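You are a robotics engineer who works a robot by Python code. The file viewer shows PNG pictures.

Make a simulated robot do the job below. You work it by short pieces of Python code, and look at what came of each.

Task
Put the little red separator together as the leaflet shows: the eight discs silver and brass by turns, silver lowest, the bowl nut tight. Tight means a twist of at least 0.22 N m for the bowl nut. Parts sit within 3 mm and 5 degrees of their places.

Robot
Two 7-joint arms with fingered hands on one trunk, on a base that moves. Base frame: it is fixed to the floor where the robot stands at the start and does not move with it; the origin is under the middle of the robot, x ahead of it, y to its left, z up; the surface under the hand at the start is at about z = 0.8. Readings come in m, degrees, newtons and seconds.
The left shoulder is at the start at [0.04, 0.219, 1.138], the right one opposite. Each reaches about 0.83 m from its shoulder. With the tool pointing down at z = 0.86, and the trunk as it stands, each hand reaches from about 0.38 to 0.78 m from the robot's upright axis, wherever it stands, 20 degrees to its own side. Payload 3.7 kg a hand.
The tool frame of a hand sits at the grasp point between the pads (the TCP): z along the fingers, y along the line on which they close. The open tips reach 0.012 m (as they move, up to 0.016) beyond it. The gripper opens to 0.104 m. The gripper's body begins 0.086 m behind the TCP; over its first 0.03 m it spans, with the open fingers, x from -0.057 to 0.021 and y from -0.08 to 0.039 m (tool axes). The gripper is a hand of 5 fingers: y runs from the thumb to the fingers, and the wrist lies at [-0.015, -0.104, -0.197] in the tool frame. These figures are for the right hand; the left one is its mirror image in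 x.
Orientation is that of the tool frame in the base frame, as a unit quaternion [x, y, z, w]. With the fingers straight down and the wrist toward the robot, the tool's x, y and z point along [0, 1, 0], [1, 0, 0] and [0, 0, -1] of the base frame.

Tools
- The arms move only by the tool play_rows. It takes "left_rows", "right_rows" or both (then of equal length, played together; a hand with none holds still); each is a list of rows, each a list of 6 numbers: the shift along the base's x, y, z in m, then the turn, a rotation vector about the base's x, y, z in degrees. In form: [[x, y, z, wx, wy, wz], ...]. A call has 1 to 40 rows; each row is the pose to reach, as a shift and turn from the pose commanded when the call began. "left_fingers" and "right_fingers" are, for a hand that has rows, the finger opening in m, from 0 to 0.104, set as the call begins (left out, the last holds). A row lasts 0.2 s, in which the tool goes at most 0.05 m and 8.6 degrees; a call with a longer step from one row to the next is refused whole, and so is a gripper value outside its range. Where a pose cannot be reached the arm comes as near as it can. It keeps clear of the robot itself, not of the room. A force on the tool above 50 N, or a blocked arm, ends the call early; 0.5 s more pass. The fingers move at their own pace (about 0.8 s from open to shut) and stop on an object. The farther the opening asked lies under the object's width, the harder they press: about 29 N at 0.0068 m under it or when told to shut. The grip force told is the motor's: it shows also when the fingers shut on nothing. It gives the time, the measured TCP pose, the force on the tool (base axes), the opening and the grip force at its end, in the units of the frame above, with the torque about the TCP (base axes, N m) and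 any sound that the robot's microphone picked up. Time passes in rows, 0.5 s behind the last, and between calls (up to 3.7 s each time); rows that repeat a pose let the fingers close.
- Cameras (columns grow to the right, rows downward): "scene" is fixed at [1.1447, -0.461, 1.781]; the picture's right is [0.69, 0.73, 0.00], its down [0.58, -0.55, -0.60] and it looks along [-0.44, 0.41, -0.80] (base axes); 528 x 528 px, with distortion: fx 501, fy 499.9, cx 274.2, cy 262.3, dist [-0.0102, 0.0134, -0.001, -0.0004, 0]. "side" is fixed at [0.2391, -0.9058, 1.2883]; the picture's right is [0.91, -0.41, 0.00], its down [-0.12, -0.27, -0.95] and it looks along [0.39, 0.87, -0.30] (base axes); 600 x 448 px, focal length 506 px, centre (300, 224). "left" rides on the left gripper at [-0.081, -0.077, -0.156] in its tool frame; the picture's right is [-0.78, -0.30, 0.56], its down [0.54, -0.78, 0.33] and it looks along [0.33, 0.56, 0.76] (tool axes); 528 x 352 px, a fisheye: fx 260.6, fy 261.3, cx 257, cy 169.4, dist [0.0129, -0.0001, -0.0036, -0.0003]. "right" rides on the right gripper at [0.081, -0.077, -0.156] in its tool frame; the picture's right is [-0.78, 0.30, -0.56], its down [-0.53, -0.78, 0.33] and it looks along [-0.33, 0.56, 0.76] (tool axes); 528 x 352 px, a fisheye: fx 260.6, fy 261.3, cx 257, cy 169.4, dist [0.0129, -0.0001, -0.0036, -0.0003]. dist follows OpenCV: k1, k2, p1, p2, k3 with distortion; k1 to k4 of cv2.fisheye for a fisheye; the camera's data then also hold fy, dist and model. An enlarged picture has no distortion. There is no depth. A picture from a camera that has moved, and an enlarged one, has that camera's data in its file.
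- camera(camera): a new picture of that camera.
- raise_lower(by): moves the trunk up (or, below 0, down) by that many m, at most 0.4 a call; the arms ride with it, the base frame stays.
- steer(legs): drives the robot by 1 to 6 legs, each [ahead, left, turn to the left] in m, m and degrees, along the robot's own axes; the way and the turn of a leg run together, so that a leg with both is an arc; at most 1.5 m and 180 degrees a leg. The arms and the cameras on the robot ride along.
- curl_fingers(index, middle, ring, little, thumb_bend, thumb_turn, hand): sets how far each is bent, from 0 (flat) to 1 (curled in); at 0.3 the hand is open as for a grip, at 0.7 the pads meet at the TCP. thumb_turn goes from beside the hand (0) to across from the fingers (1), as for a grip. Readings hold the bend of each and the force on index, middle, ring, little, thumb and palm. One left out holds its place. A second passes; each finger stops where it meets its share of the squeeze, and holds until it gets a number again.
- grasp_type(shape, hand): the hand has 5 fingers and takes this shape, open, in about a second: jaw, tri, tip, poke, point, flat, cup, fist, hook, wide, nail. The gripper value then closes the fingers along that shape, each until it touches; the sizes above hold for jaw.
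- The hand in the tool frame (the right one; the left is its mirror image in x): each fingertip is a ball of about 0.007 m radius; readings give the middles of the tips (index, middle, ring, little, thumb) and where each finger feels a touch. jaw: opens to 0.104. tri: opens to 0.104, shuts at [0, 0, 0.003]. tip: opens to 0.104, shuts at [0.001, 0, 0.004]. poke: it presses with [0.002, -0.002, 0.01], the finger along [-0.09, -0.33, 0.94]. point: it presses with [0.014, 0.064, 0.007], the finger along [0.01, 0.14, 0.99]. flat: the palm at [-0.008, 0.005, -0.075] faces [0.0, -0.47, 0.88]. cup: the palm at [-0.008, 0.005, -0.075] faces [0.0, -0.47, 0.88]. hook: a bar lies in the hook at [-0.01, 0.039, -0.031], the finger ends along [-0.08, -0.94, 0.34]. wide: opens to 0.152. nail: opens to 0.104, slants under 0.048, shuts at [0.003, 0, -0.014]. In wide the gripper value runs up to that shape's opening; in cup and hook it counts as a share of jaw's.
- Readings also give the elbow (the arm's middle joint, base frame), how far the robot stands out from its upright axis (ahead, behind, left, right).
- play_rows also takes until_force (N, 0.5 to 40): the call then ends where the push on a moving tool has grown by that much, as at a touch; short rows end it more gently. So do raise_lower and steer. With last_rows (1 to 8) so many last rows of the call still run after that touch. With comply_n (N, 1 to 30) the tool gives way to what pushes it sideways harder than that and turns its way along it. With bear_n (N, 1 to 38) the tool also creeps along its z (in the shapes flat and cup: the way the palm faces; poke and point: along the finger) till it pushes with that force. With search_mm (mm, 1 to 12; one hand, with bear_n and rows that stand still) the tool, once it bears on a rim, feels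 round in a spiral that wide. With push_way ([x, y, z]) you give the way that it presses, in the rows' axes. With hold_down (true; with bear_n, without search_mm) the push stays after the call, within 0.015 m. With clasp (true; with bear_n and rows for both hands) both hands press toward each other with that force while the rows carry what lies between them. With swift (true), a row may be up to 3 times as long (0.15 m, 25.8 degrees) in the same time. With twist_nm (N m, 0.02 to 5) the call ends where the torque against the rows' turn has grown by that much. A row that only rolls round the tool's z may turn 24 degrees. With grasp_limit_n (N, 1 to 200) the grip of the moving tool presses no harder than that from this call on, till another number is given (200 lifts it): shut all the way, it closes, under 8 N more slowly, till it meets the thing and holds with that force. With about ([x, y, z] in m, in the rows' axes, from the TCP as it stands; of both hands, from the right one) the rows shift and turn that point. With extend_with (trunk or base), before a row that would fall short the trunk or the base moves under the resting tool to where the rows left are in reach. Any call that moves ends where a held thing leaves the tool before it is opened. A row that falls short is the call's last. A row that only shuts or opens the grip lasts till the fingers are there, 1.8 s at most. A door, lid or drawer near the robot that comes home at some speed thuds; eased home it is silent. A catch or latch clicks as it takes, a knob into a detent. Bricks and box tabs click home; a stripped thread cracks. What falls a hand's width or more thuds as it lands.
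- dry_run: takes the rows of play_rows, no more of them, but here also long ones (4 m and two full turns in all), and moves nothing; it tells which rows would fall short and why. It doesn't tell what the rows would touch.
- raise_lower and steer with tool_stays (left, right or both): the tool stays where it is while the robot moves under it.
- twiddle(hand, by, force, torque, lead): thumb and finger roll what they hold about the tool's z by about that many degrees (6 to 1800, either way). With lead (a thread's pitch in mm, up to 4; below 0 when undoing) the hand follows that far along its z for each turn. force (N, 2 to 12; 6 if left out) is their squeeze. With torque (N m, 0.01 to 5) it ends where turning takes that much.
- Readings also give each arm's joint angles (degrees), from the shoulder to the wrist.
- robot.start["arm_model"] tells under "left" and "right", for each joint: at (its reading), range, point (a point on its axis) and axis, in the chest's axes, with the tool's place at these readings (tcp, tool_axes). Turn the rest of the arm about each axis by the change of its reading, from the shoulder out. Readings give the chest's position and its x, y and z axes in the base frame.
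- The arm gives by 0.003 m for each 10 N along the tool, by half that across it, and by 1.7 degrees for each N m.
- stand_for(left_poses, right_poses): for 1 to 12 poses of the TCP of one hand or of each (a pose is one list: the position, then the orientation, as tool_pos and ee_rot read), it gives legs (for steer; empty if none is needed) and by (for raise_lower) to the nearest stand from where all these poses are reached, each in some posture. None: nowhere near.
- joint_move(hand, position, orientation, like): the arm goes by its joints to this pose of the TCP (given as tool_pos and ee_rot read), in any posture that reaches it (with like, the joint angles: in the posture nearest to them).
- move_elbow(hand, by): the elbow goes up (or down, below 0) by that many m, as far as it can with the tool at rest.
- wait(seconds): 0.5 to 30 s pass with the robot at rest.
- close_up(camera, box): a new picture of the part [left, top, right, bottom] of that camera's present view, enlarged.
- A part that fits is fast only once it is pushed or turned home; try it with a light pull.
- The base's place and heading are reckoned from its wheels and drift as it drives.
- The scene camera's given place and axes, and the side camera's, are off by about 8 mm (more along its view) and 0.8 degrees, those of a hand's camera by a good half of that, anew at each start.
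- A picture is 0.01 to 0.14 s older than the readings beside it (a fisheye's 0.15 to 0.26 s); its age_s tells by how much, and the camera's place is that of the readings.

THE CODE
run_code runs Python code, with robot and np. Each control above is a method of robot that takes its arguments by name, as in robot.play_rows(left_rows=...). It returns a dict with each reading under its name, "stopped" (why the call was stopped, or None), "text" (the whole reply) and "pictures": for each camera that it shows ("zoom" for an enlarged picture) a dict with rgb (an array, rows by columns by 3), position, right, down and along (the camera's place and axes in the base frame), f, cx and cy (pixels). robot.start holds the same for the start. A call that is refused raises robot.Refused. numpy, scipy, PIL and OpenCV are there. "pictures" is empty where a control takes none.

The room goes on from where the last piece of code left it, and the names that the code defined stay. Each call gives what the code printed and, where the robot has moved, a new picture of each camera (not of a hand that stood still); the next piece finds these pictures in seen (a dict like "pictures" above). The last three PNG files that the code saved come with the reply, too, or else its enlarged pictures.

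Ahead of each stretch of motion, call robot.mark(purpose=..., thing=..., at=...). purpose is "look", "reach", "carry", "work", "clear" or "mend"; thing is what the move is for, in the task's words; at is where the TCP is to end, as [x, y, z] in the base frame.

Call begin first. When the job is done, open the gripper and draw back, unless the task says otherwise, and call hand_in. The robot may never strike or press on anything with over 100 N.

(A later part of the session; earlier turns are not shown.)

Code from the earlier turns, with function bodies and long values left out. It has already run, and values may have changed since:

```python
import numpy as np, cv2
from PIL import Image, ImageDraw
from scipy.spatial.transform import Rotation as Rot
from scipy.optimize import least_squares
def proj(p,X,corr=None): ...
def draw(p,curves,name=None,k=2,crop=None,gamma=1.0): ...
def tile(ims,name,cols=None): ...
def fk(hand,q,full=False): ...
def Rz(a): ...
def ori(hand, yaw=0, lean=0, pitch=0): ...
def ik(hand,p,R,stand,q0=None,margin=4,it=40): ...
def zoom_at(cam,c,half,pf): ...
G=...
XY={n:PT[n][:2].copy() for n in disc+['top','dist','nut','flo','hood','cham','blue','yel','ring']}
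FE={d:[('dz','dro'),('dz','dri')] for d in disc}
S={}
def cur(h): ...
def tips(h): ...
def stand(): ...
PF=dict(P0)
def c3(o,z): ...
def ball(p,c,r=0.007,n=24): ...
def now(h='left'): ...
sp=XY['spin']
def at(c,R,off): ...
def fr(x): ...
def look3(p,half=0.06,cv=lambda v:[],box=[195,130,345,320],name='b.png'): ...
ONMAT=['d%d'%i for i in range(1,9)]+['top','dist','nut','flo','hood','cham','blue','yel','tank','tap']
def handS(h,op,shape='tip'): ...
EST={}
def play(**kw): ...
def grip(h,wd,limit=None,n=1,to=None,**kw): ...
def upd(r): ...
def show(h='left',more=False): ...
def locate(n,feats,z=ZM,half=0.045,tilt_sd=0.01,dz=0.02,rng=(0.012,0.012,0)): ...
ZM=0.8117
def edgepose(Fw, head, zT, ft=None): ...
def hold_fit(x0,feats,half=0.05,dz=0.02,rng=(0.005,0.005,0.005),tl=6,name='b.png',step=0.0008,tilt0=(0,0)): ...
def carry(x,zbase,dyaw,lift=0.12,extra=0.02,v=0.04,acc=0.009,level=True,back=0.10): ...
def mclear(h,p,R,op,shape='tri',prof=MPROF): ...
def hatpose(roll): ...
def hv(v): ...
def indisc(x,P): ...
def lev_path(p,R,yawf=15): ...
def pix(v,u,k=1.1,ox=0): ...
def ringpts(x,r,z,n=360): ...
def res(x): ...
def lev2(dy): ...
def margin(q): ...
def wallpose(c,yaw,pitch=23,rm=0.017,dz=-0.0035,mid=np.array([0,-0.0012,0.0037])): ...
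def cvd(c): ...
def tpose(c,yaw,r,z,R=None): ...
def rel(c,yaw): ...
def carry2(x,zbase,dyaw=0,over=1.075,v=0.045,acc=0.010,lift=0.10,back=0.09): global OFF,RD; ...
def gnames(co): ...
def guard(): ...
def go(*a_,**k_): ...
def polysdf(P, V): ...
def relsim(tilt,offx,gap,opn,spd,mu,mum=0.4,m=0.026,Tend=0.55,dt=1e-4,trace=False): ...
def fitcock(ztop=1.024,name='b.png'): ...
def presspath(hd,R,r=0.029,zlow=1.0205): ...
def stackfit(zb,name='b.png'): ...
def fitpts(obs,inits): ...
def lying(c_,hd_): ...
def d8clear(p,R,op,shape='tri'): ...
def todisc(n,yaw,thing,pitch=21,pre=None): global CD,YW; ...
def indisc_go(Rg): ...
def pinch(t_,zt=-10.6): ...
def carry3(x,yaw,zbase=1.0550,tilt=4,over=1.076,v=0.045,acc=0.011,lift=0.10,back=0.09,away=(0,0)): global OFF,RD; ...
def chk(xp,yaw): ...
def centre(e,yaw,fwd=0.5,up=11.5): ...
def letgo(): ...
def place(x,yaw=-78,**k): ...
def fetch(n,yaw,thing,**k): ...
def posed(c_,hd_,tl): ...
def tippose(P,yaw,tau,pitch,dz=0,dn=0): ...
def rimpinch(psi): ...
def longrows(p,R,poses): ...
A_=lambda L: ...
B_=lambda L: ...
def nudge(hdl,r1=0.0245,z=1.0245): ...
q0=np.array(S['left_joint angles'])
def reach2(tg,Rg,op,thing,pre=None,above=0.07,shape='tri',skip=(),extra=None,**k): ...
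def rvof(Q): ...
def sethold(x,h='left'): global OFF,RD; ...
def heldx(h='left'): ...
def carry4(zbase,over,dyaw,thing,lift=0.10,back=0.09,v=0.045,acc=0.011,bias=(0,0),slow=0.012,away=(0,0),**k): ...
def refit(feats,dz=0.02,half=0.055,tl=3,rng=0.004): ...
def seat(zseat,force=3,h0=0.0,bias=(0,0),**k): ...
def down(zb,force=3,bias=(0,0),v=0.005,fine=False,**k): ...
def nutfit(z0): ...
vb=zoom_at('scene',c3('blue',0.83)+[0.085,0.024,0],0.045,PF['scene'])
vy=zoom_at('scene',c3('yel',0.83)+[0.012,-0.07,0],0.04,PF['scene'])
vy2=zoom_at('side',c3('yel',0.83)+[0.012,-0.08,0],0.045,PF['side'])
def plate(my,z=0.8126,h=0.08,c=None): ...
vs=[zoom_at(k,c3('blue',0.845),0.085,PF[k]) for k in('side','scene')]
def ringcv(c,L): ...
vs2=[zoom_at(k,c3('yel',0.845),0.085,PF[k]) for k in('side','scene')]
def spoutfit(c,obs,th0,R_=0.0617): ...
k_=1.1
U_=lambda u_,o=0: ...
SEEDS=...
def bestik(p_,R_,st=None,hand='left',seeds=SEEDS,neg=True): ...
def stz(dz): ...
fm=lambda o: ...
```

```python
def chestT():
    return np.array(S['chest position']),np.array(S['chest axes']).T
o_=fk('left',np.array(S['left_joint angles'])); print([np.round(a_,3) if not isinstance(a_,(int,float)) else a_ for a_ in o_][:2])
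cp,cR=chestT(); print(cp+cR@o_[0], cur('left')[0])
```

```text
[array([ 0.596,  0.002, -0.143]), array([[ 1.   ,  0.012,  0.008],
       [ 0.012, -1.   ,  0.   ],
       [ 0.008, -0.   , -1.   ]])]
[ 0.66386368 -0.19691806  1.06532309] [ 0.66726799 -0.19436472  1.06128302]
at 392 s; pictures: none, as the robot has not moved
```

```python
def fkw(q,hand='left'):
    p_,R_=fk(hand,np.array(q,float))[:2]; cp,cR=chestT(); return cp+cR@p_,cR@R_
qn=np.array(S['left_joint angles']); p,R=now()
pa=np.array([0.645,-0.10,1.135]); Ra=ori('left',-95); qa,ep,er,_=ik('left',pa,Ra,stand(),qn); print(qa.round(),ep)
pb=c3('blue',1.02)+[-0.03,-0.03,0]; Rb=ori('left',-57); sols=[]
for s_ in SEEDS+[np.array([10,90,-40,60,90,-60,-40.]),np.array([40,90,-80,60,100,-60,-40.])]:
    q,ep,er,_=ik('left',pb,Rb,stand(),s_.copy())
    if ep<0.001 and q[5]<0: sols.append(q)
for qb in sols:
    path=[fkw(qa+(qb-qa)*s_) for s_ in np.linspace(0,1,11)]
    dev=max(np.linalg.norm(np.cross(pp_-pa,(pb-pa)/np.linalg.norm(pb-pa))) for pp_,_ in path)
    print(qb.round(),'dev %.2f'%dev,'minz %.3f'%min(pp_[2] for pp_,_ in path),'maxx %.2f'%max(pp_[0] for pp_,_ in path),[pp_.round(2).tolist() for pp_,_ in path[1:10:2]])
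```

```text
[ 79.  24. -44.  76. -94.  93. 154.] 0.00010423116534529846
[ 44.  83. -34.  59. 114. -79. -64.] dev 0.31 minz 1.005 maxx 0.96 [[0.65, -0.12, 1.16], [0.77, -0.06, 1.27], [0.93, 0.16, 1.25], [0.93, 0.37, 1.1], [0.79, 0.44, 1.0]]
[ 41.  83. -30.  59. 112. -80. -64.] dev 0.31 minz 1.003 maxx 0.96 [[0.66, -0.12, 1.16], [0.78, -0.06, 1.27], [0.94, 0.16, 1.25], [0.93, 0.38, 1.09], [0.79, 0.44, 1.0]]
[ 64.  85. -59.  59. 119. -77. -65.] dev 0.32 minz 1.016 maxx 0.96 [[0.65, -0.12, 1.17], [0.76, -0.08, 1.28], [0.93, 0.12, 1.28], [0.94, 0.34, 1.13], [0.79, 0.43, 1.02]]
[ 33.  80. -17.  59. 107. -83. -63.] dev 0.31 minz 1.001 maxx 0.96 [[0.66, -0.12, 1.17], [0.78, -0.05, 1.27], [0.94, 0.18, 1.24], [0.93, 0.39, 1.08], [0.79, 0.44, 1.0]]
[ 77.  86. -73.  59. 121. -76. -66.] dev 0.32 minz 1.019 maxx 0.96 [[0.65, -0.12, 1.17], [0.75, -0.09, 1.28], [0.92, 0.1, 1.3], [0.94, 0.33, 1.15], [0.8, 0.43, 1.02]]
[ 37.  82. -23.  59. 110. -81. -63.] dev 0.31 minz 1.002 maxx 0.96 [[0.66, -0.12, 1.16], [0.78, -0.05, 1.27], [0.94, 0.17, 1.24], [0.93, 0.38, 1.09], [0.79, 0.44, 1.0]]
[ 31.  79. -13.  59. 105. -84. -62.] dev 0.31 minz 1.001 maxx 0.96 [[0.66, -0.12, 1.17], [0.79, -0.05, 1.27], [0.94, 0.19, 1.24], [0.93, 0.39, 1.08], [0.79, 0.45, 1.0]]
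[ 62.  85. -56.  59. 118. -77. -65.] dev 0.32 minz 1.014 maxx 0.96 [[0.65, -0.12, 1.17], [0.76, -0.08, 1.28], [0.93, 0.12, 1.28], [0.94, 0.35, 1.12], [0.79, 0.43, 1.01]]
at 392 s; pictures: none, as the robot has not moved
```

```python
def jpath(qa,qb):
    path=[fkw(qa+(qb-qa)*s_) for s_ in np.linspace(0,1,21)]; P_=np.array([a_ for a_,_ in path]); d_=(P_[-1]-P_[0]); d_/=np.linalg.norm(d_)
    return np.linalg.norm(np.cross(P_-P_[0],d_),axis=1).max(),P_,sum(np.linalg.norm(np.diff(P_,axis=0),axis=1))
for pa,ya,pta in[([0.62,-0.03,1.15],-85,30),([0.60,0.02,1.15],-70,35)]:
  qa,ep,er,_=ik('left',np.array(pa),ori('left',ya,0,pta),stand(),qn)
  for pb,yb,ptb in[([0.68,0.38,1.08],-40,20),([0.70,0.40,1.06],-20,25),([0.66,0.36,1.08],-10,25),([0.70,0.42,1.03],-45,0)]:
    for s_ in(np.array([30,55,-55,100,45,-45,10.]),np.array([40,90,-80,80,90,-40,-20.])):
        qb,ep,er,_=ik('left',np.array(pb),ori('left',yb,0,ptb),stand(),s_.copy()); dv,P_,L_=jpath(qa,qb)
        print(qa.round(),pb,yb,ptb,qb.round(),'dev %.2f len %.2f minz %.2f maxx %.2f'%(dv,L_,P_[:,2].min(),P_[:,0].max()))
```

```text
[ 51.  45. -22. 105. -85.  69. 158.] [0.68, 0.38, 1.08] -40 20 [ 60. 109. -68.  94. 143. -40. -55.] dev 0.20 len 0.73 minz 1.08 maxx 0.81
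[ 51.  45. -22. 105. -85.  69. 158.] [0.68, 0.38, 1.08] -40 20 [ 65. 108. -71.  94. 139. -41. -53.] dev 0.21 len 0.74 minz 1.08 maxx 0.82
[ 51.  45. -22. 105. -85.  69. 158.] [0.7, 0.4, 1.06] -20 25 [ 17. 121. -54. 103.  56.  15.  54.] dev 0.04 len 0.47 minz 1.06 maxx 0.70
[ 51.  45. -22. 105. -85.  69. 158.] [0.7, 0.4, 1.06] -20 25 [ 60. 112. -75. 103. 122. -15. -27.] dev 0.15 len 0.66 minz 1.06 maxx 0.78
[ 51.  45. -22. 105. -85.  69. 158.] [0.66, 0.36, 1.08] -10 25 [ 39. 123. -60. 122.  24. -13.  87.] dev 0.03 len 0.42 minz 1.08 maxx 0.68
[ 51.  45. -22. 105. -85.  69. 158.] [0.66, 0.36, 1.08] -10 25 [ 62. 118. -73. 122.  53. -22.  50.] dev 0.10 len 0.52 minz 1.08 maxx 0.71
[ 51.  45. -22. 105. -85.  69. 158.] [0.7, 0.42, 1.03] -45 0 [ 36.  95. -39.  75. 121. -62. -49.] dev 0.24 len 0.81 minz 1.02 maxx 0.87
[ 51.  45. -22. 105. -85.  69. 158.] [0.7, 0.42, 1.03] -45 0 [ 57.  93. -57.  75. 118. -64. -47.] dev 0.25 len 0.84 minz 1.03 maxx 0.88
[  34.   26.   11.  123. -107.   89.  168.] [0.68, 0.38, 1.08] -40 20 [ 60. 109. -68.  94. 143. -40. -55.] dev 0.21 len 0.88 minz 1.08 maxx 0.80
[  34.   26.   11.  123. -107.   89.  168.] [0.68, 0.38, 1.08] -40 20 [ 65. 108. -71.  94. 139. -41. -53.] dev 0.21 len 0.89 minz 1.08 maxx 0.80
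[  34.   26.   11.  123. -107.   89.  168.] [0.7, 0.4, 1.06] -20 25 [ 17. 121. -54. 103.  56.  15.  54.] dev 0.09 len 0.54 minz 1.06 maxx 0.70
[  34.   26.   11.  123. -107.   89.  168.] [0.7, 0.4, 1.06] -20 25 [ 60. 112. -75. 103. 122. -15. -27.] dev 0.16 len 0.84 minz 1.06 maxx 0.76
[  34.   26.   11.  123. -107.   89.  168.] [0.66, 0.36, 1.08] -10 25 [ 39. 123. -60. 122.  24. -13.  87.] dev 0.08 len 0.51 minz 1.08 maxx 0.67
[  34.   26.   11.  123. -107.   89.  168.] [0.66, 0.36, 1.08] -10 25 [ 62. 118. -73. 122.  53. -22.  50.] dev 0.12 len 0.66 minz 1.08 maxx 0.69
[  34.   26.   11.  123. -107.   89.  168.] [0.7, 0.42, 1.03] -45 0 [ 36.  95. -39.  75. 121. -62. -49.] dev 0.24 len 0.89 minz 1.02 maxx 0.86
[  34.   26.   11.  123. -107.   89.  168.] [0.7, 0.42, 1.03] -45 0 [ 57.  93. -57.  75. 118. -64. -47.] dev 0.26 len 0.95 minz 1.03 maxx 0.87
at 392 s; pictures: none, as the robot has not moved
```

```python
ONMAT.remove('nut')
p,R=now(); pa=np.array([0.62,-0.03,1.15]); Ra=ori('left',-85,0,30)
robot.mark(purpose='clear',thing='bowl nut',at=pa.tolist())
go('left',[(p+[0,0,0.045],R,0.02),(pa,Ra)],fingers=0.07,grasp_limit_n=200,check=True,hold=1,vend=0.012)
pb=np.array([0.70,0.40,1.06]); Rb=ori('left',-22,0,23)
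robot.mark(purpose='reach',thing='blue spout ring',at=c3('blue',0.864).tolist())
try:
    r=upd(robot.joint_move(hand='left',position=pb.tolist(),orientation=Rot.from_matrix(Rb).as_quat().tolist(),like=[56,112,-72,101,116,-18,-24])); EST.pop('left',None); now(); show('left',True)
    r=upd(robot.grasp_type(shape='wide',hand='left')); now(); show('left',True)
except robot.Refused as e_: print('refused',e_)
```

```text
go n=11 err [-0.3  0.1  0.3] [-0.1 -0.2 -0.3] | t 395.8 stop None left pos [ 0.6197 -0.0299  1.1503] F [0.0, 1.4, 0.4] Fmean None M [-0.03, 0.0, -0.03] w 0.0693 g 0.1 ff [0.0, 0.0, 0.1, 0.1, 0.0, 0.0] q [51, 44, -21, 106, -86, 70, 159] 
t 401.6 stop None left pos [0.7007 0.3999 1.0587] F [-0.4, 0.3, 0.3] Fmean None M [-0.03, 0.0, -0.05] w 0.0693 g 0.0 ff [0.0, 0.0, 0.1, 0.0, 0.0, 0.1] q [63, 111, -74, 102, 119, -20, -26] 
  tips [[0.0003, 0.0426, 0.0045], [0.0091, -0.0042, -0.0478], [0.0248, -0.0077, -0.0559], [0.0362, -0.0088, -0.0612], [-0.0002, -0.0424, 0.0028]] bend [0.43, 0.93, 0.95, 0.96, 0.43, 1.0] R [[0.372, 0.854, 0.363], [0.928, -0.343, -0.144], [0.001, 0.39, -0.921]] elbow [0.2588, 0.5215, 1.2564] chest [0.1088, 0.0222, 1.2099]
t 402.5 stop None left pos [0.7008 0.4001 1.0589] F [0.1, -0.4, 0.2] Fmean None M [0.0, 0.0, 0.01] w 0.15 g 0.1 ff [0.0, 0.1, 0.0, 0.0, 0.0, 0.1] q [63, 111, -75, 102, 119, -20, -26] 
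  tips [[-0.0044, 0.0806, -0.0131], [0.0094, 0.0804, -0.012], [0.0288, 0.0767, -0.0121], [0.047, 0.0682, -0.0281], [0.001, -0.0823, -0.0139]] bend [0.15, 0.18, 0.19, 0.16, 0.0, 1.0] R [[0.372, 0.854, 0.363], [0.928, -0.343, -0.145], [0.001, 0.391, -0.92]] elbow [0.2588, 0.5215, 1.2564] chest [0.1087, 0.0222, 1.2099]
at 402 s; pictures: scene, left, side
```

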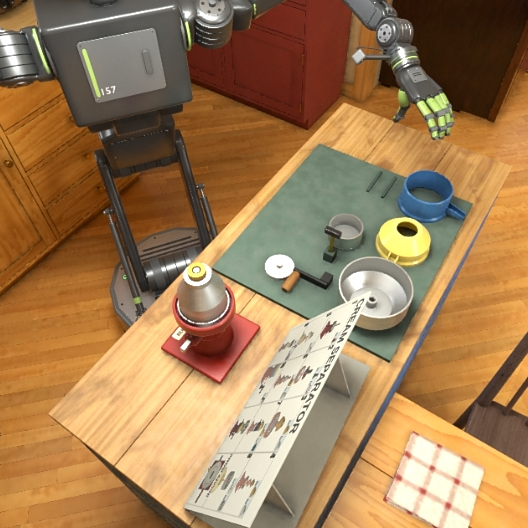

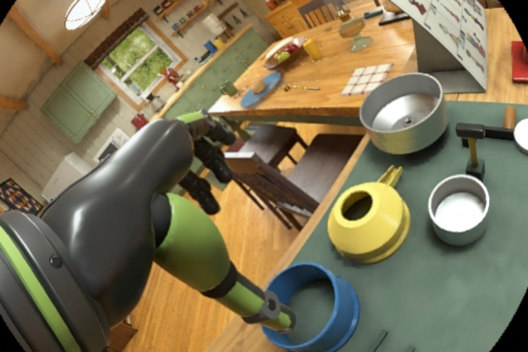

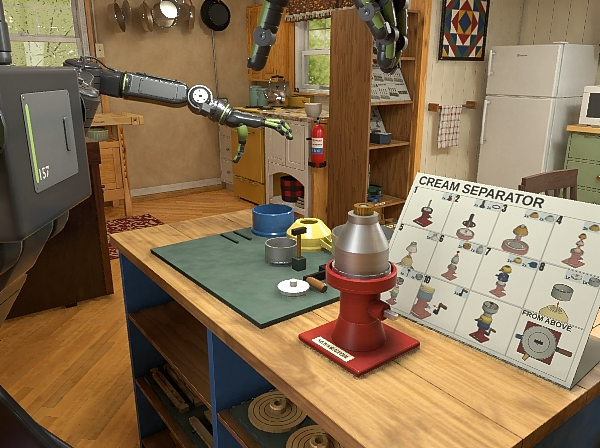

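```python
p,R=now(); v=zoom_at('side',p-R[:,2]*0.04,0.12,PF['side']); v2=zoom_at('scene',p-R[:,2]*0.04,0.11,PF['scene'])
def tl_(P_): return np.array(P_)@R.T+p
ln=lambda a_,b_:tl_(np.linspace(a_,b_,40))
cv=[ln([0,-.1,0],[0,.1,0]),ln([0,0,0],[0,0,-.1]),ln([0,-.062,0],[0,-.062,-.06]),ln([0,.062,0],[0,.062,-.06])]
tile([draw(v,cv+[ball(v,t) for t in tips('left')[[0,4]]],k=1.7),draw(v2,cv,k=1.4)],'a.png')
```

```text
at 402 s; pictures: none, as the robot has not moved
```

View a.png

```text
The path a.png is not an absolute path, it should start with `/`. Maybe you meant /a.png?
```

```python
tile([draw(v,cv+[ball(v,t) for t in tips('left')[[0,4]]],k=1.6),draw(v2,cv,k=1.3)],'a.png',cols=1); print(Image.open('a.png').size)
```

```text
(960, 1432)
at 402 s; pictures: a.png
```

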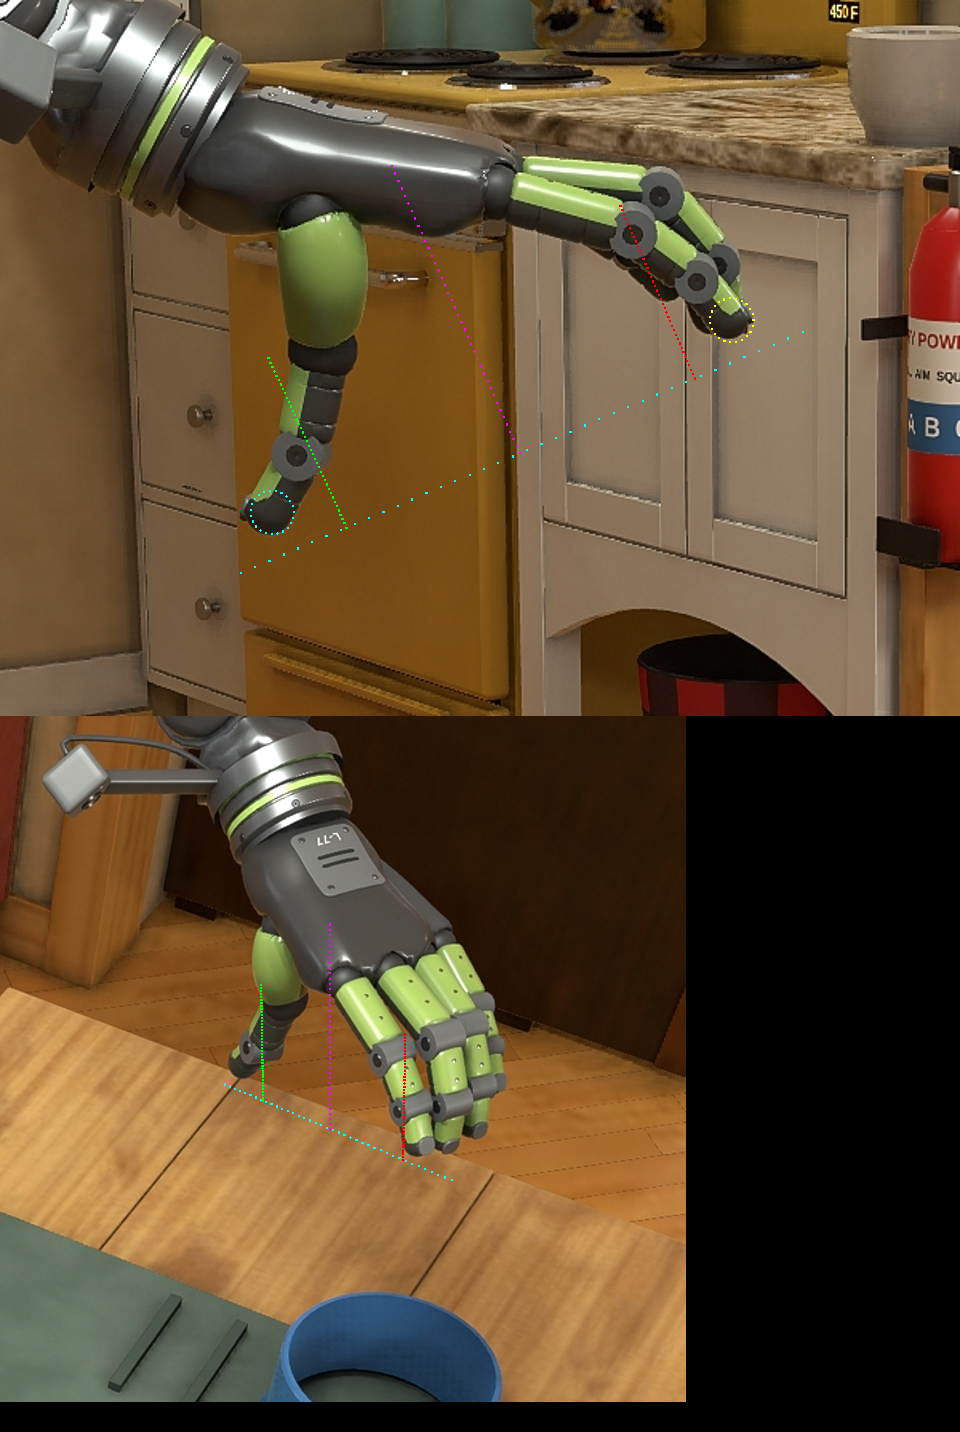

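```python
p,R=now()
for y0 in(-52,-56,-60):
    Rg=ori('left',y0); tg=at(c3('blue',0.871),Rg,np.array([0.006,0,0])); Rt=ori('left',y0+95)
    ts_=at(np.r_[sp,1.002],Rt,np.array([0.006,0,0]))
    poses=[(tg+[0,0,0.06],Rg),(tg,Rg),(tg+[0,0,0.12],ori('left',y0+10)),(ts_+[0,0.15,0.14],ori('left',y0+80)),(ts_+[0,0,0.135],Rt),(ts_,Rt)]
    t=robot.dry_run(left_rows=longrows(p,R,poses))['text']; print(y0,t[:400].split('\n')[0])
```

```text
-52 every row is in reach
-56 every row is in reach
-60 every row is in reach
at 402 s; pictures: scene, side
```

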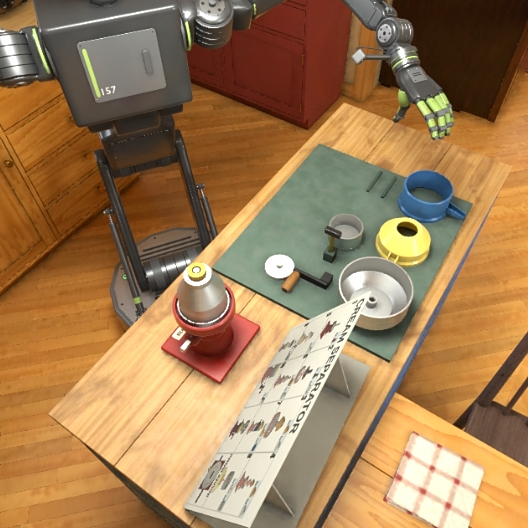

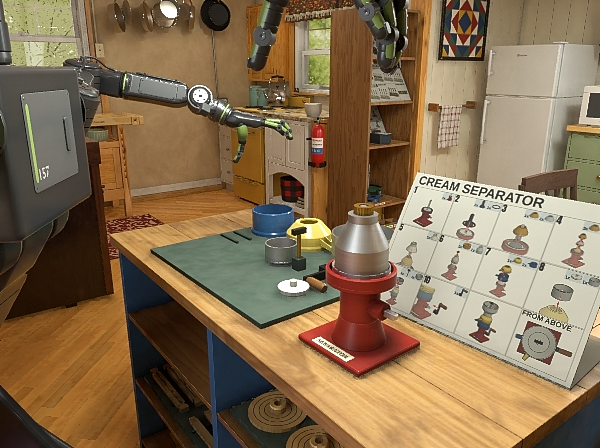

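```python
BF=[(0.0578,0.0688),(0.066,0.001,'front'),('sil',0.0617,0.014,0.0617,0.065)]
xb,vs=locate('blue',BF,rng=(0.003,0.003,0),half=0.085,dz=0.035); XY['blue']=xb[:2].copy()
y0=-57; Rg=ori('left',y0); tg=at(c3('blue',0.8715),Rg,np.array([0.006,0,0]))
go('left',[(tg+[-0.008,-0.012,0.075],ori('left',y0+4,0,2),0.05),(tg+[0,0,0.03],Rg,0.015),(tg,Rg)],fingers=0.138,check=True,acc=0.011,vend=0.002,grasp_limit_n=200)
show('left',True); print(indisc(xb,tips('left')))
a,b,c=look3(c3('blue',0.865),0.095,cv=lambda v:[ringpts(xb,.0578,.0688,90)]+[ball(v,t) for t in tips('left')[[0,1,2,4]]],box=[140,70,400,350])
```

```text
fit [742.7 466.  811.8] tilt [-0. -0.] med 0.15 n 264 | to spindle [ 76.4 660.5]
go n=12 err [-0.8 -0.2  1.6] [-0.3  0.3  0. ] | t 405.2 stop None left pos [0.7368 0.4626 0.8731] F [-0.5, 0.0, -0.5] Fmean None M [-0.01, -0.02, 0.0] w 0.1385 g 0.0 ff [0.1, 0.0, 0.0, 0.1, 0.1, 0.0] q [61, 71, -81, 31, 140, -69, -90] 
t 405.2 stop None left pos [0.7368 0.4626 0.8731] F [-0.5, 0.0, -0.5] Fmean None M [-0.01, -0.02, 0.0] w 0.1385 g 0.0 ff [0.1, 0.0, 0.0, 0.1, 0.1, 0.0] q [61, 71, -81, 31, 140, -69, -90] 
  tips [[-0.0056, 0.0751, -0.0083], [0.0112, 0.0761, -0.0076], [0.0266, 0.0769, -0.0105], [0.0435, 0.0727, -0.0329], [0.0001, -0.0767, -0.0091]] bend [0.2, 0.21, 0.18, 0.07, 0.0, 1.0] R [[0.838, 0.545, -0.005], [0.545, -0.838, -0.005], [-0.007, 0.001, -1.0]] elbow [0.4361, 0.4433, 1.1533] chest [0.1094, 0.0221, 1.2096]
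[[ 75.8 -66.3  69.7]
 [ 75.9 -53.6  68.9]
 [ 79.1 -42.4  71.7]
 [ 81.3 -29.9  94. ]
 [ 77.3 127.9  70.3]]
at 405 s; pictures: scene, left, side, b.png
```

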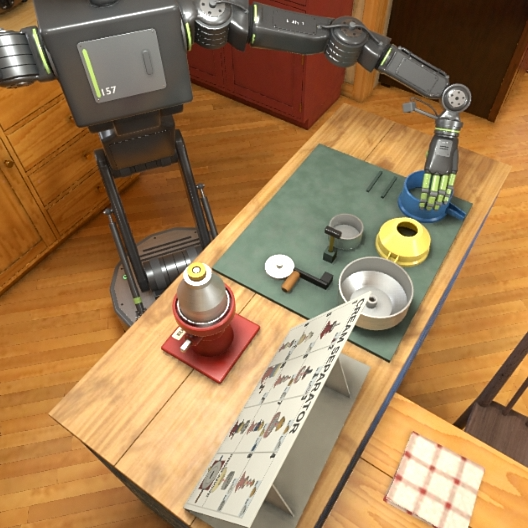

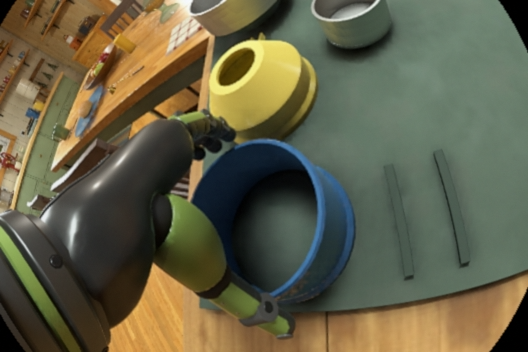

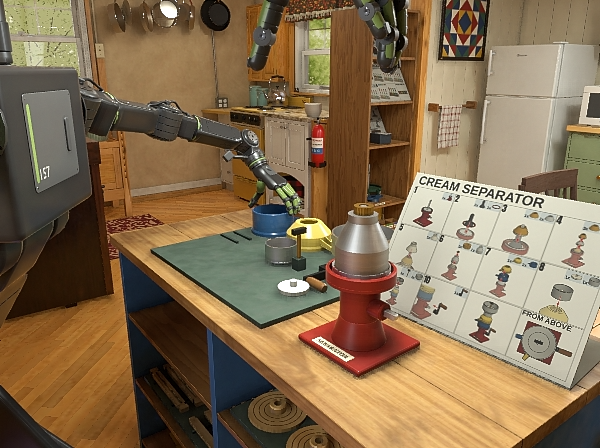

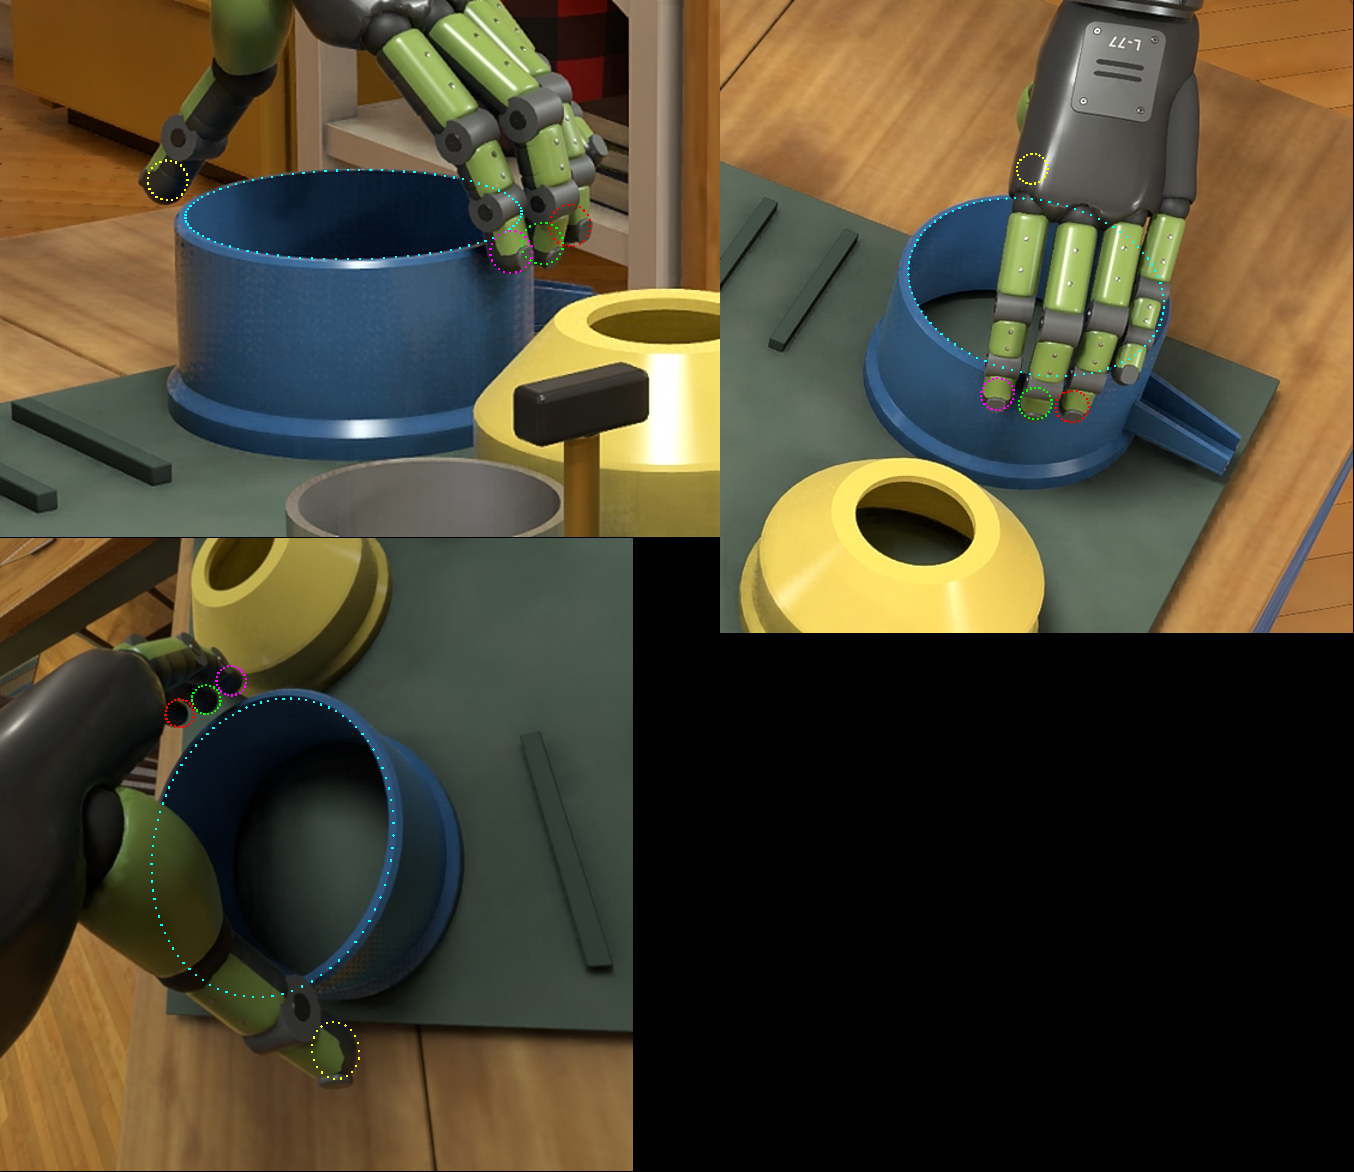

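```python
play(left_rows=[[0.0005,0,-0.003,0,0,0]]); grip('left',0.100,limit=10,n=4); p,R=now(); show('left',True)
x=hold_fit(xb,BF,tl=1,name=None,rng=(0.003,0.003,0.001),dz=0.035,half=0.085); sethold(x)
print(indisc(x,tips('left'))); print(indisc(x,np.array([t for t in S['left_touch'] if t])@R.T+p))
a,b,c=look3(c3('blue',0.865),0.095,cv=lambda v:[ball(v,t) for t in tips('left')[[0,1,2,4]]],box=[140,70,400,350])
```

```text
t 407.4 stop None left pos [0.7368 0.4642 0.8699] F [-0.9, 0.9, 2.4] Fmean [0.25, 0.17, 1.81] M [-0.19, -0.07, -0.03] w 0.1167 g 9.8 ff [7.7, 3.5, 1.7, 0.1, 13.7, 0.1] q [61, 70, -80, 30, 140, -69, -91] touch [[-0.0063, 0.0588, -0.0089], [0.0115, 0.0612, 0.0012], [0.0248, 0.0587, -0.0012], None, [-0.0003, -0.0608, -0.0083]]
  tips [-0.0066, 0.0671, -0.0007] [0.0108, 0.0657, 0.0005] [0.0001, -0.0666, -0.0038]
t 407.4 stop None left pos [0.7368 0.4642 0.8699] F [-0.9, 0.9, 2.4] Fmean [0.25, 0.17, 1.81] M [-0.19, -0.07, -0.03] w 0.1167 g 9.8 ff [7.7, 3.5, 1.7, 0.1, 13.7, 0.1] q [61, 70, -80, 30, 140, -69, -91] touch [[-0.0063, 0.0588, -0.0089], [0.0115, 0.0612, 0.0012], [0.0248, 0.0587, -0.0012], None, [-0.0003, -0.0608, -0.0083]]
  tips [[-0.0066, 0.0671, -0.0007], [0.0108, 0.0657, 0.0005], [0.0283, 0.0631, -0.0013], [0.0429, 0.0564, -0.0193], [0.0001, -0.0666, -0.0038]] bend [0.26, 0.26, 0.28, 0.31, 0.08, 0.97] R [[0.838, 0.546, -0.001], [0.546, -0.838, -0.007], [-0.005, 0.006, -1.0]] elbow [0.4327, 0.4437, 1.1512] chest [0.1085, 0.0219, 1.2106]
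fit [741.  467.5 811.8] tilt [ 0.  -0.1] med 0.25 n 243 | to spindle [ 74.7 661.9]
[[ 68.6 -66.8  59.1]
 [ 66.4 -52.1  57.8]
 [ 67.7 -36.9  59.4]
 [ 68.3 -23.2  77.3]
 [ 66.3 127.4  61.5]]
[[ 60.3 -67.8  67.2]
 [ 62.  -51.1  57. ]
 [ 62.4 -38.6  59.3]
 [ 60.6 128.2  66. ]]
at 407 s; pictures: scene, left, side, b.png
```

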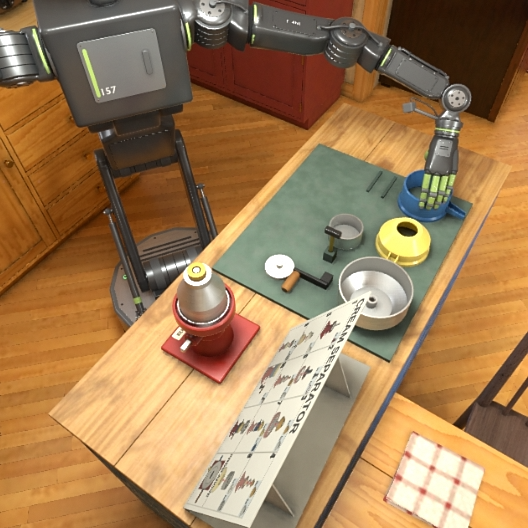

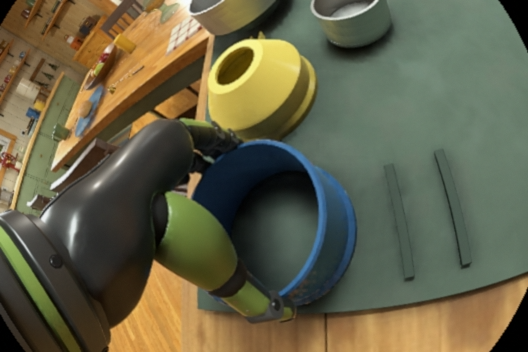

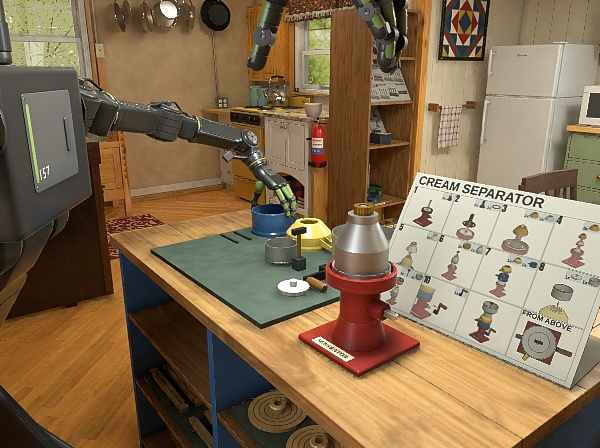

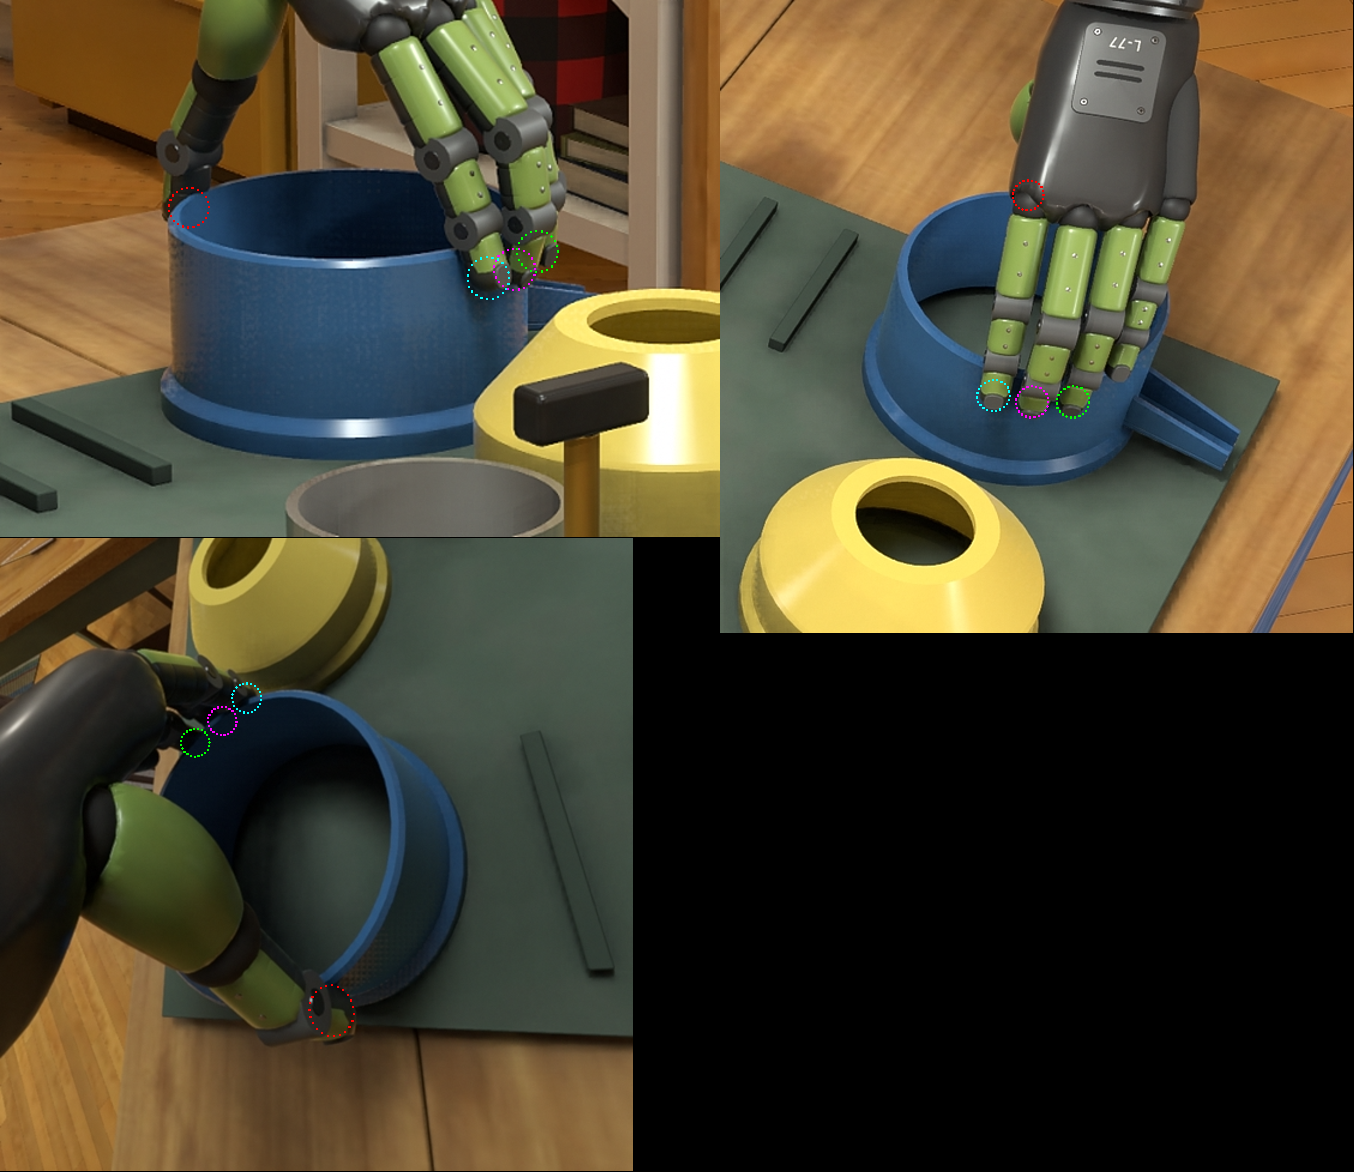

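```python
robot.mark(purpose='carry',thing='blue spout ring',at=[*map(float,sp),1.0])
play(left_rows=[[0,0,0.004,0,0,0],[0,0,0.011,0,0,0],[0,0,0.018,0,0,0],[0,0,0.021,0,0,0]]); p,R=now(); show('left')
x=refit(BF,dz=0.035,half=0.085,tl=2,rng=0.004); print(indisc(x,tips('left'))); print(indisc(x,np.array([t for t in S['left_touch'] if t])@R.T+p))
```

```text
t 408.7 stop None left pos [0.7379 0.4635 0.8905] F [0.5, -0.2, -1.6] Fmean None M [-0.04, 0.03, 0.0] w 0.1161 g 10.1 ff [7.2, 3.1, 2.6, 0.0, 12.8, 0.0] q [64, 72, -80, 34, 137, -70, -88] touch [[-0.0063, 0.0599, -0.0079], [0.0102, 0.0612, 0.0011], [0.0252, 0.0585, -0.001], None, [-0.0007, -0.0612, -0.0079]]
fit [741.7 467.2 831.5] tilt [0.3 0.4] med 0.17 n 245 | to spindle [ 75.4 661.6]
pred diff [-0.1  0.1 -0.9]
[[ 67.7 -67.   60.5]
 [ 66.5 -52.1  58.9]
 [ 66.4 -37.4  60.6]
 [ 68.1 -23.3  78.6]
 [ 66.3 127.7  62.3]]
[[ 61.5 -67.7  67.3]
 [ 61.9 -52.3  58.3]
 [ 62.3 -38.2  60.3]
 [ 61.  128.8  66.4]]
at 409 s; pictures: scene, left, side, b.png
```

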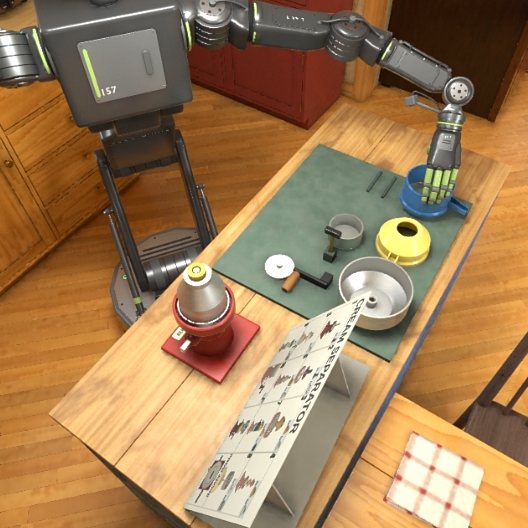

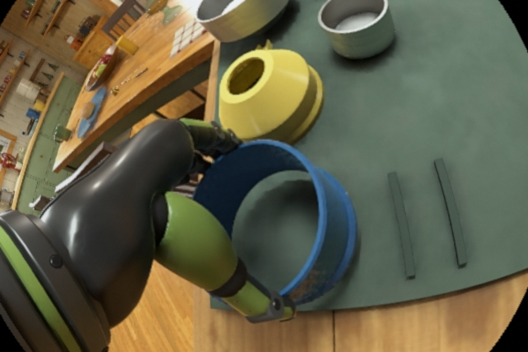

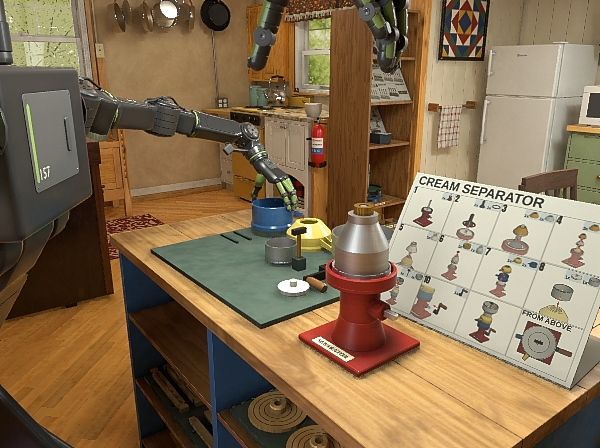

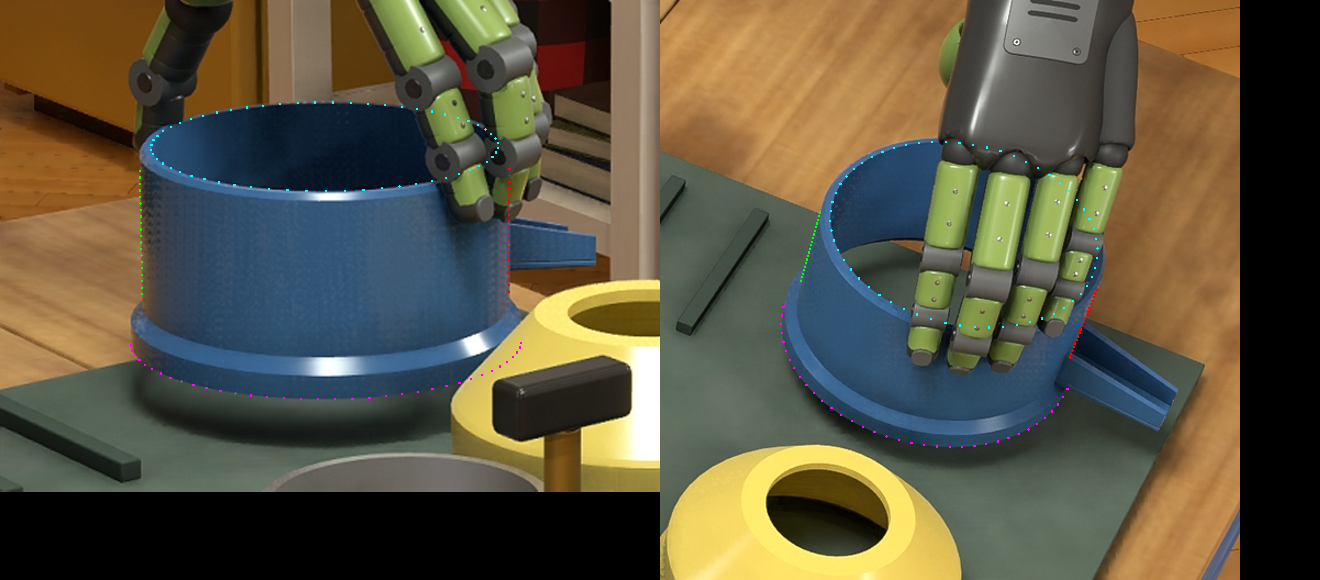

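```python
p,R=now()
go('left',[(p+[-0.02,-0.005,0.03],Rz(6)@R,0.03),(p+[-0.07,-0.05,0.06],Rz(16)@R)],v=0.03,acc=0.009,vend=0.008,check=True)
p,R=now(); x=refit(BF,dz=0.035,half=0.085,tl=2,rng=0.004); print(indisc(x,tips('left'))); print(indisc(x,np.array([t for t in S['left_touch'] if t])@R.T+p))
```

```text
go n=7 err [0.7 0.3 0.9] [-0.4  0.   0.1] | t 410.6 stop None left pos [0.6686 0.4138 0.9514] F [-0.1, 0.9, -1.6] Fmean None M [-0.01, 0.04, 0.0] w 0.1169 g 10.2 ff [7.0, 3.1, 3.0, 0.0, 12.9, 0.1] q [65, 99, -81, 86, 122, -46, -46] touch [[-0.006, 0.0598, -0.008], [0.011, 0.0612, 0.0011], [0.0245, 0.0582, -0.0001], None, [0.0, -0.0612, -0.0092]]
fit [670.9 417.6 891. ] tilt [-0.7  0.6] med 0.27 n 255 | to spindle [  4.6 612. ]
pred diff [-0.4 -0.4 -1.4]
[[ 67.9 -50.9  61.6]
 [ 67.6 -36.5  59.8]
 [ 66.3 -21.7  62.3]
 [ 68.2  -7.5  80.1]
 [ 66.1 143.9  63.8]]
[[ 61.6 -51.4  68.5]
 [ 62.2 -35.5  59.5]
 [ 62.  -22.7  60.8]
 [ 60.7 144.4  69.2]]
at 411 s; pictures: scene, left, side, b.png
```

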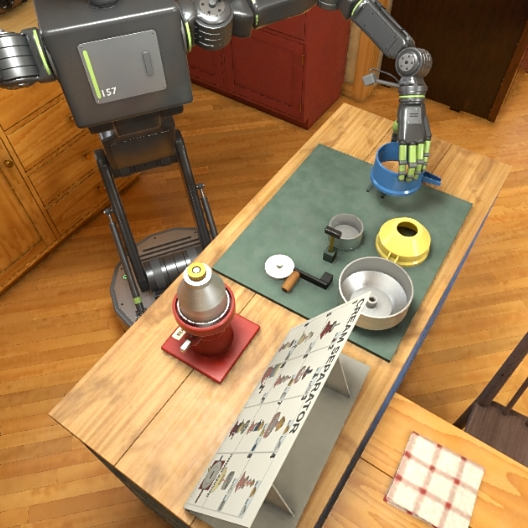

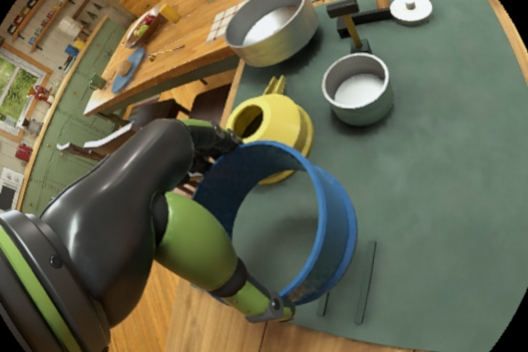

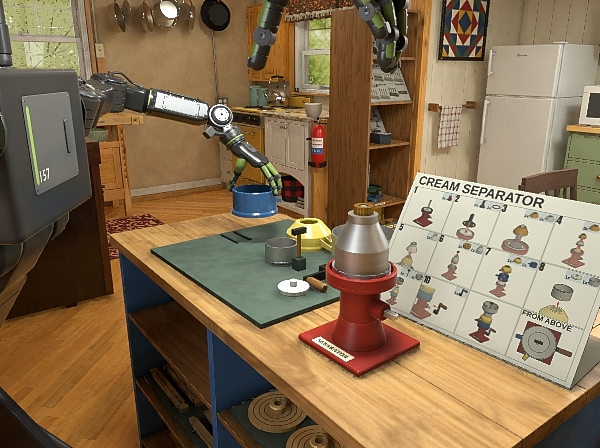

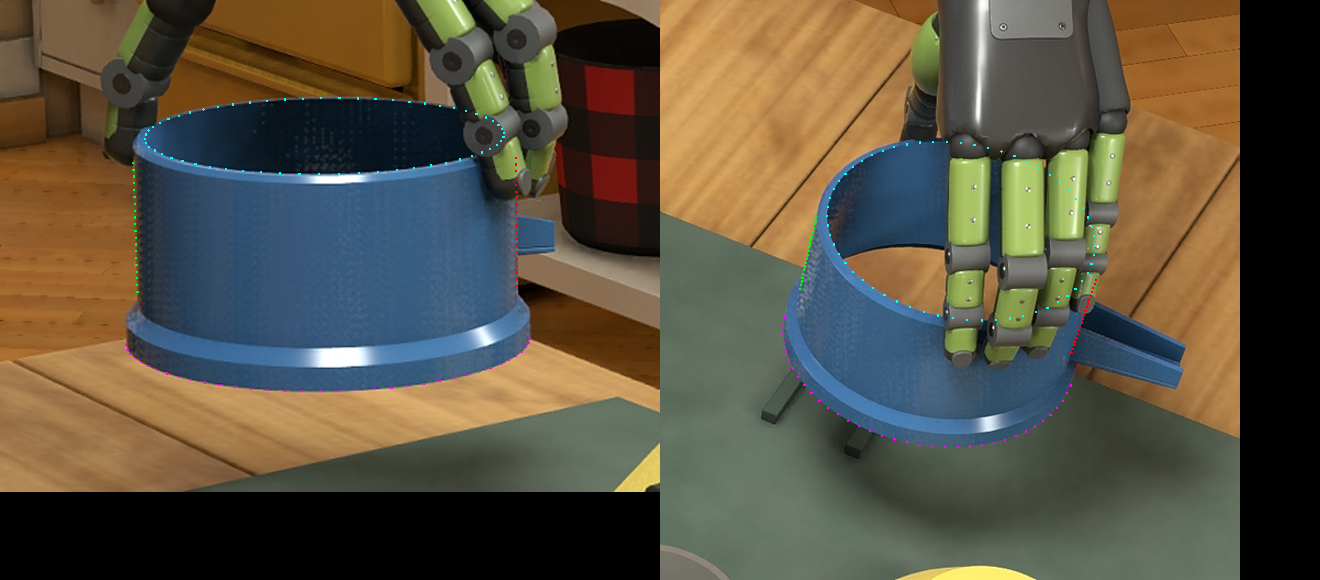

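```python
x[3:5]*=0.5; sethold(x)
r=carry4(0.972,1.080,79,'blue spout ring',lift=0.07,back=0.16,v=0.042,acc=0.009,slow=0.02,away=(-0.01,-0.10),tail=1)
if not r['stopped']:
    p,R=now(); x=refit(BF,dz=0.035,half=0.085,tl=2,rng=0.005); print(indisc(x,tips('left')))
```

```text
go n=25 err [-0.2 -0.6  1.1] [-0.2 -0.2 -0.2] | t 416.4 stop None left pos [ 0.6697 -0.1984  1.0334] F [-0.1, -0.4, -1.7] Fmean None M [-0.02, 0.0, -0.02] w 0.1168 g 10.1 ff [5.4, 2.6, 3.9, 0.1, 11.8, 0.0] q [97, -9, -100, 47, 68, -102, 112] touch [[-0.0063, 0.0596, -0.0065], [0.011, 0.0607, 0.0008], [0.0245, 0.0573, -0.0015], None, [-0.0004, -0.0612, -0.0081]]
fit [ 665.9 -195.2  972.4] tilt [-2.  -0.5] med 0.22 n 246 | to spindle [-0.4 -0.7]
pred diff [-0.4  0.1 -0.6]
[[  67.5   26.5   63. ]
 [  66.8   41.1   61.6]
 [  65.4   55.8   62.4]
 [  66.3   70.4   82.3]
 [  67.  -136.1   63.2]]
at 416 s; pictures: scene, left, side, b.png
```

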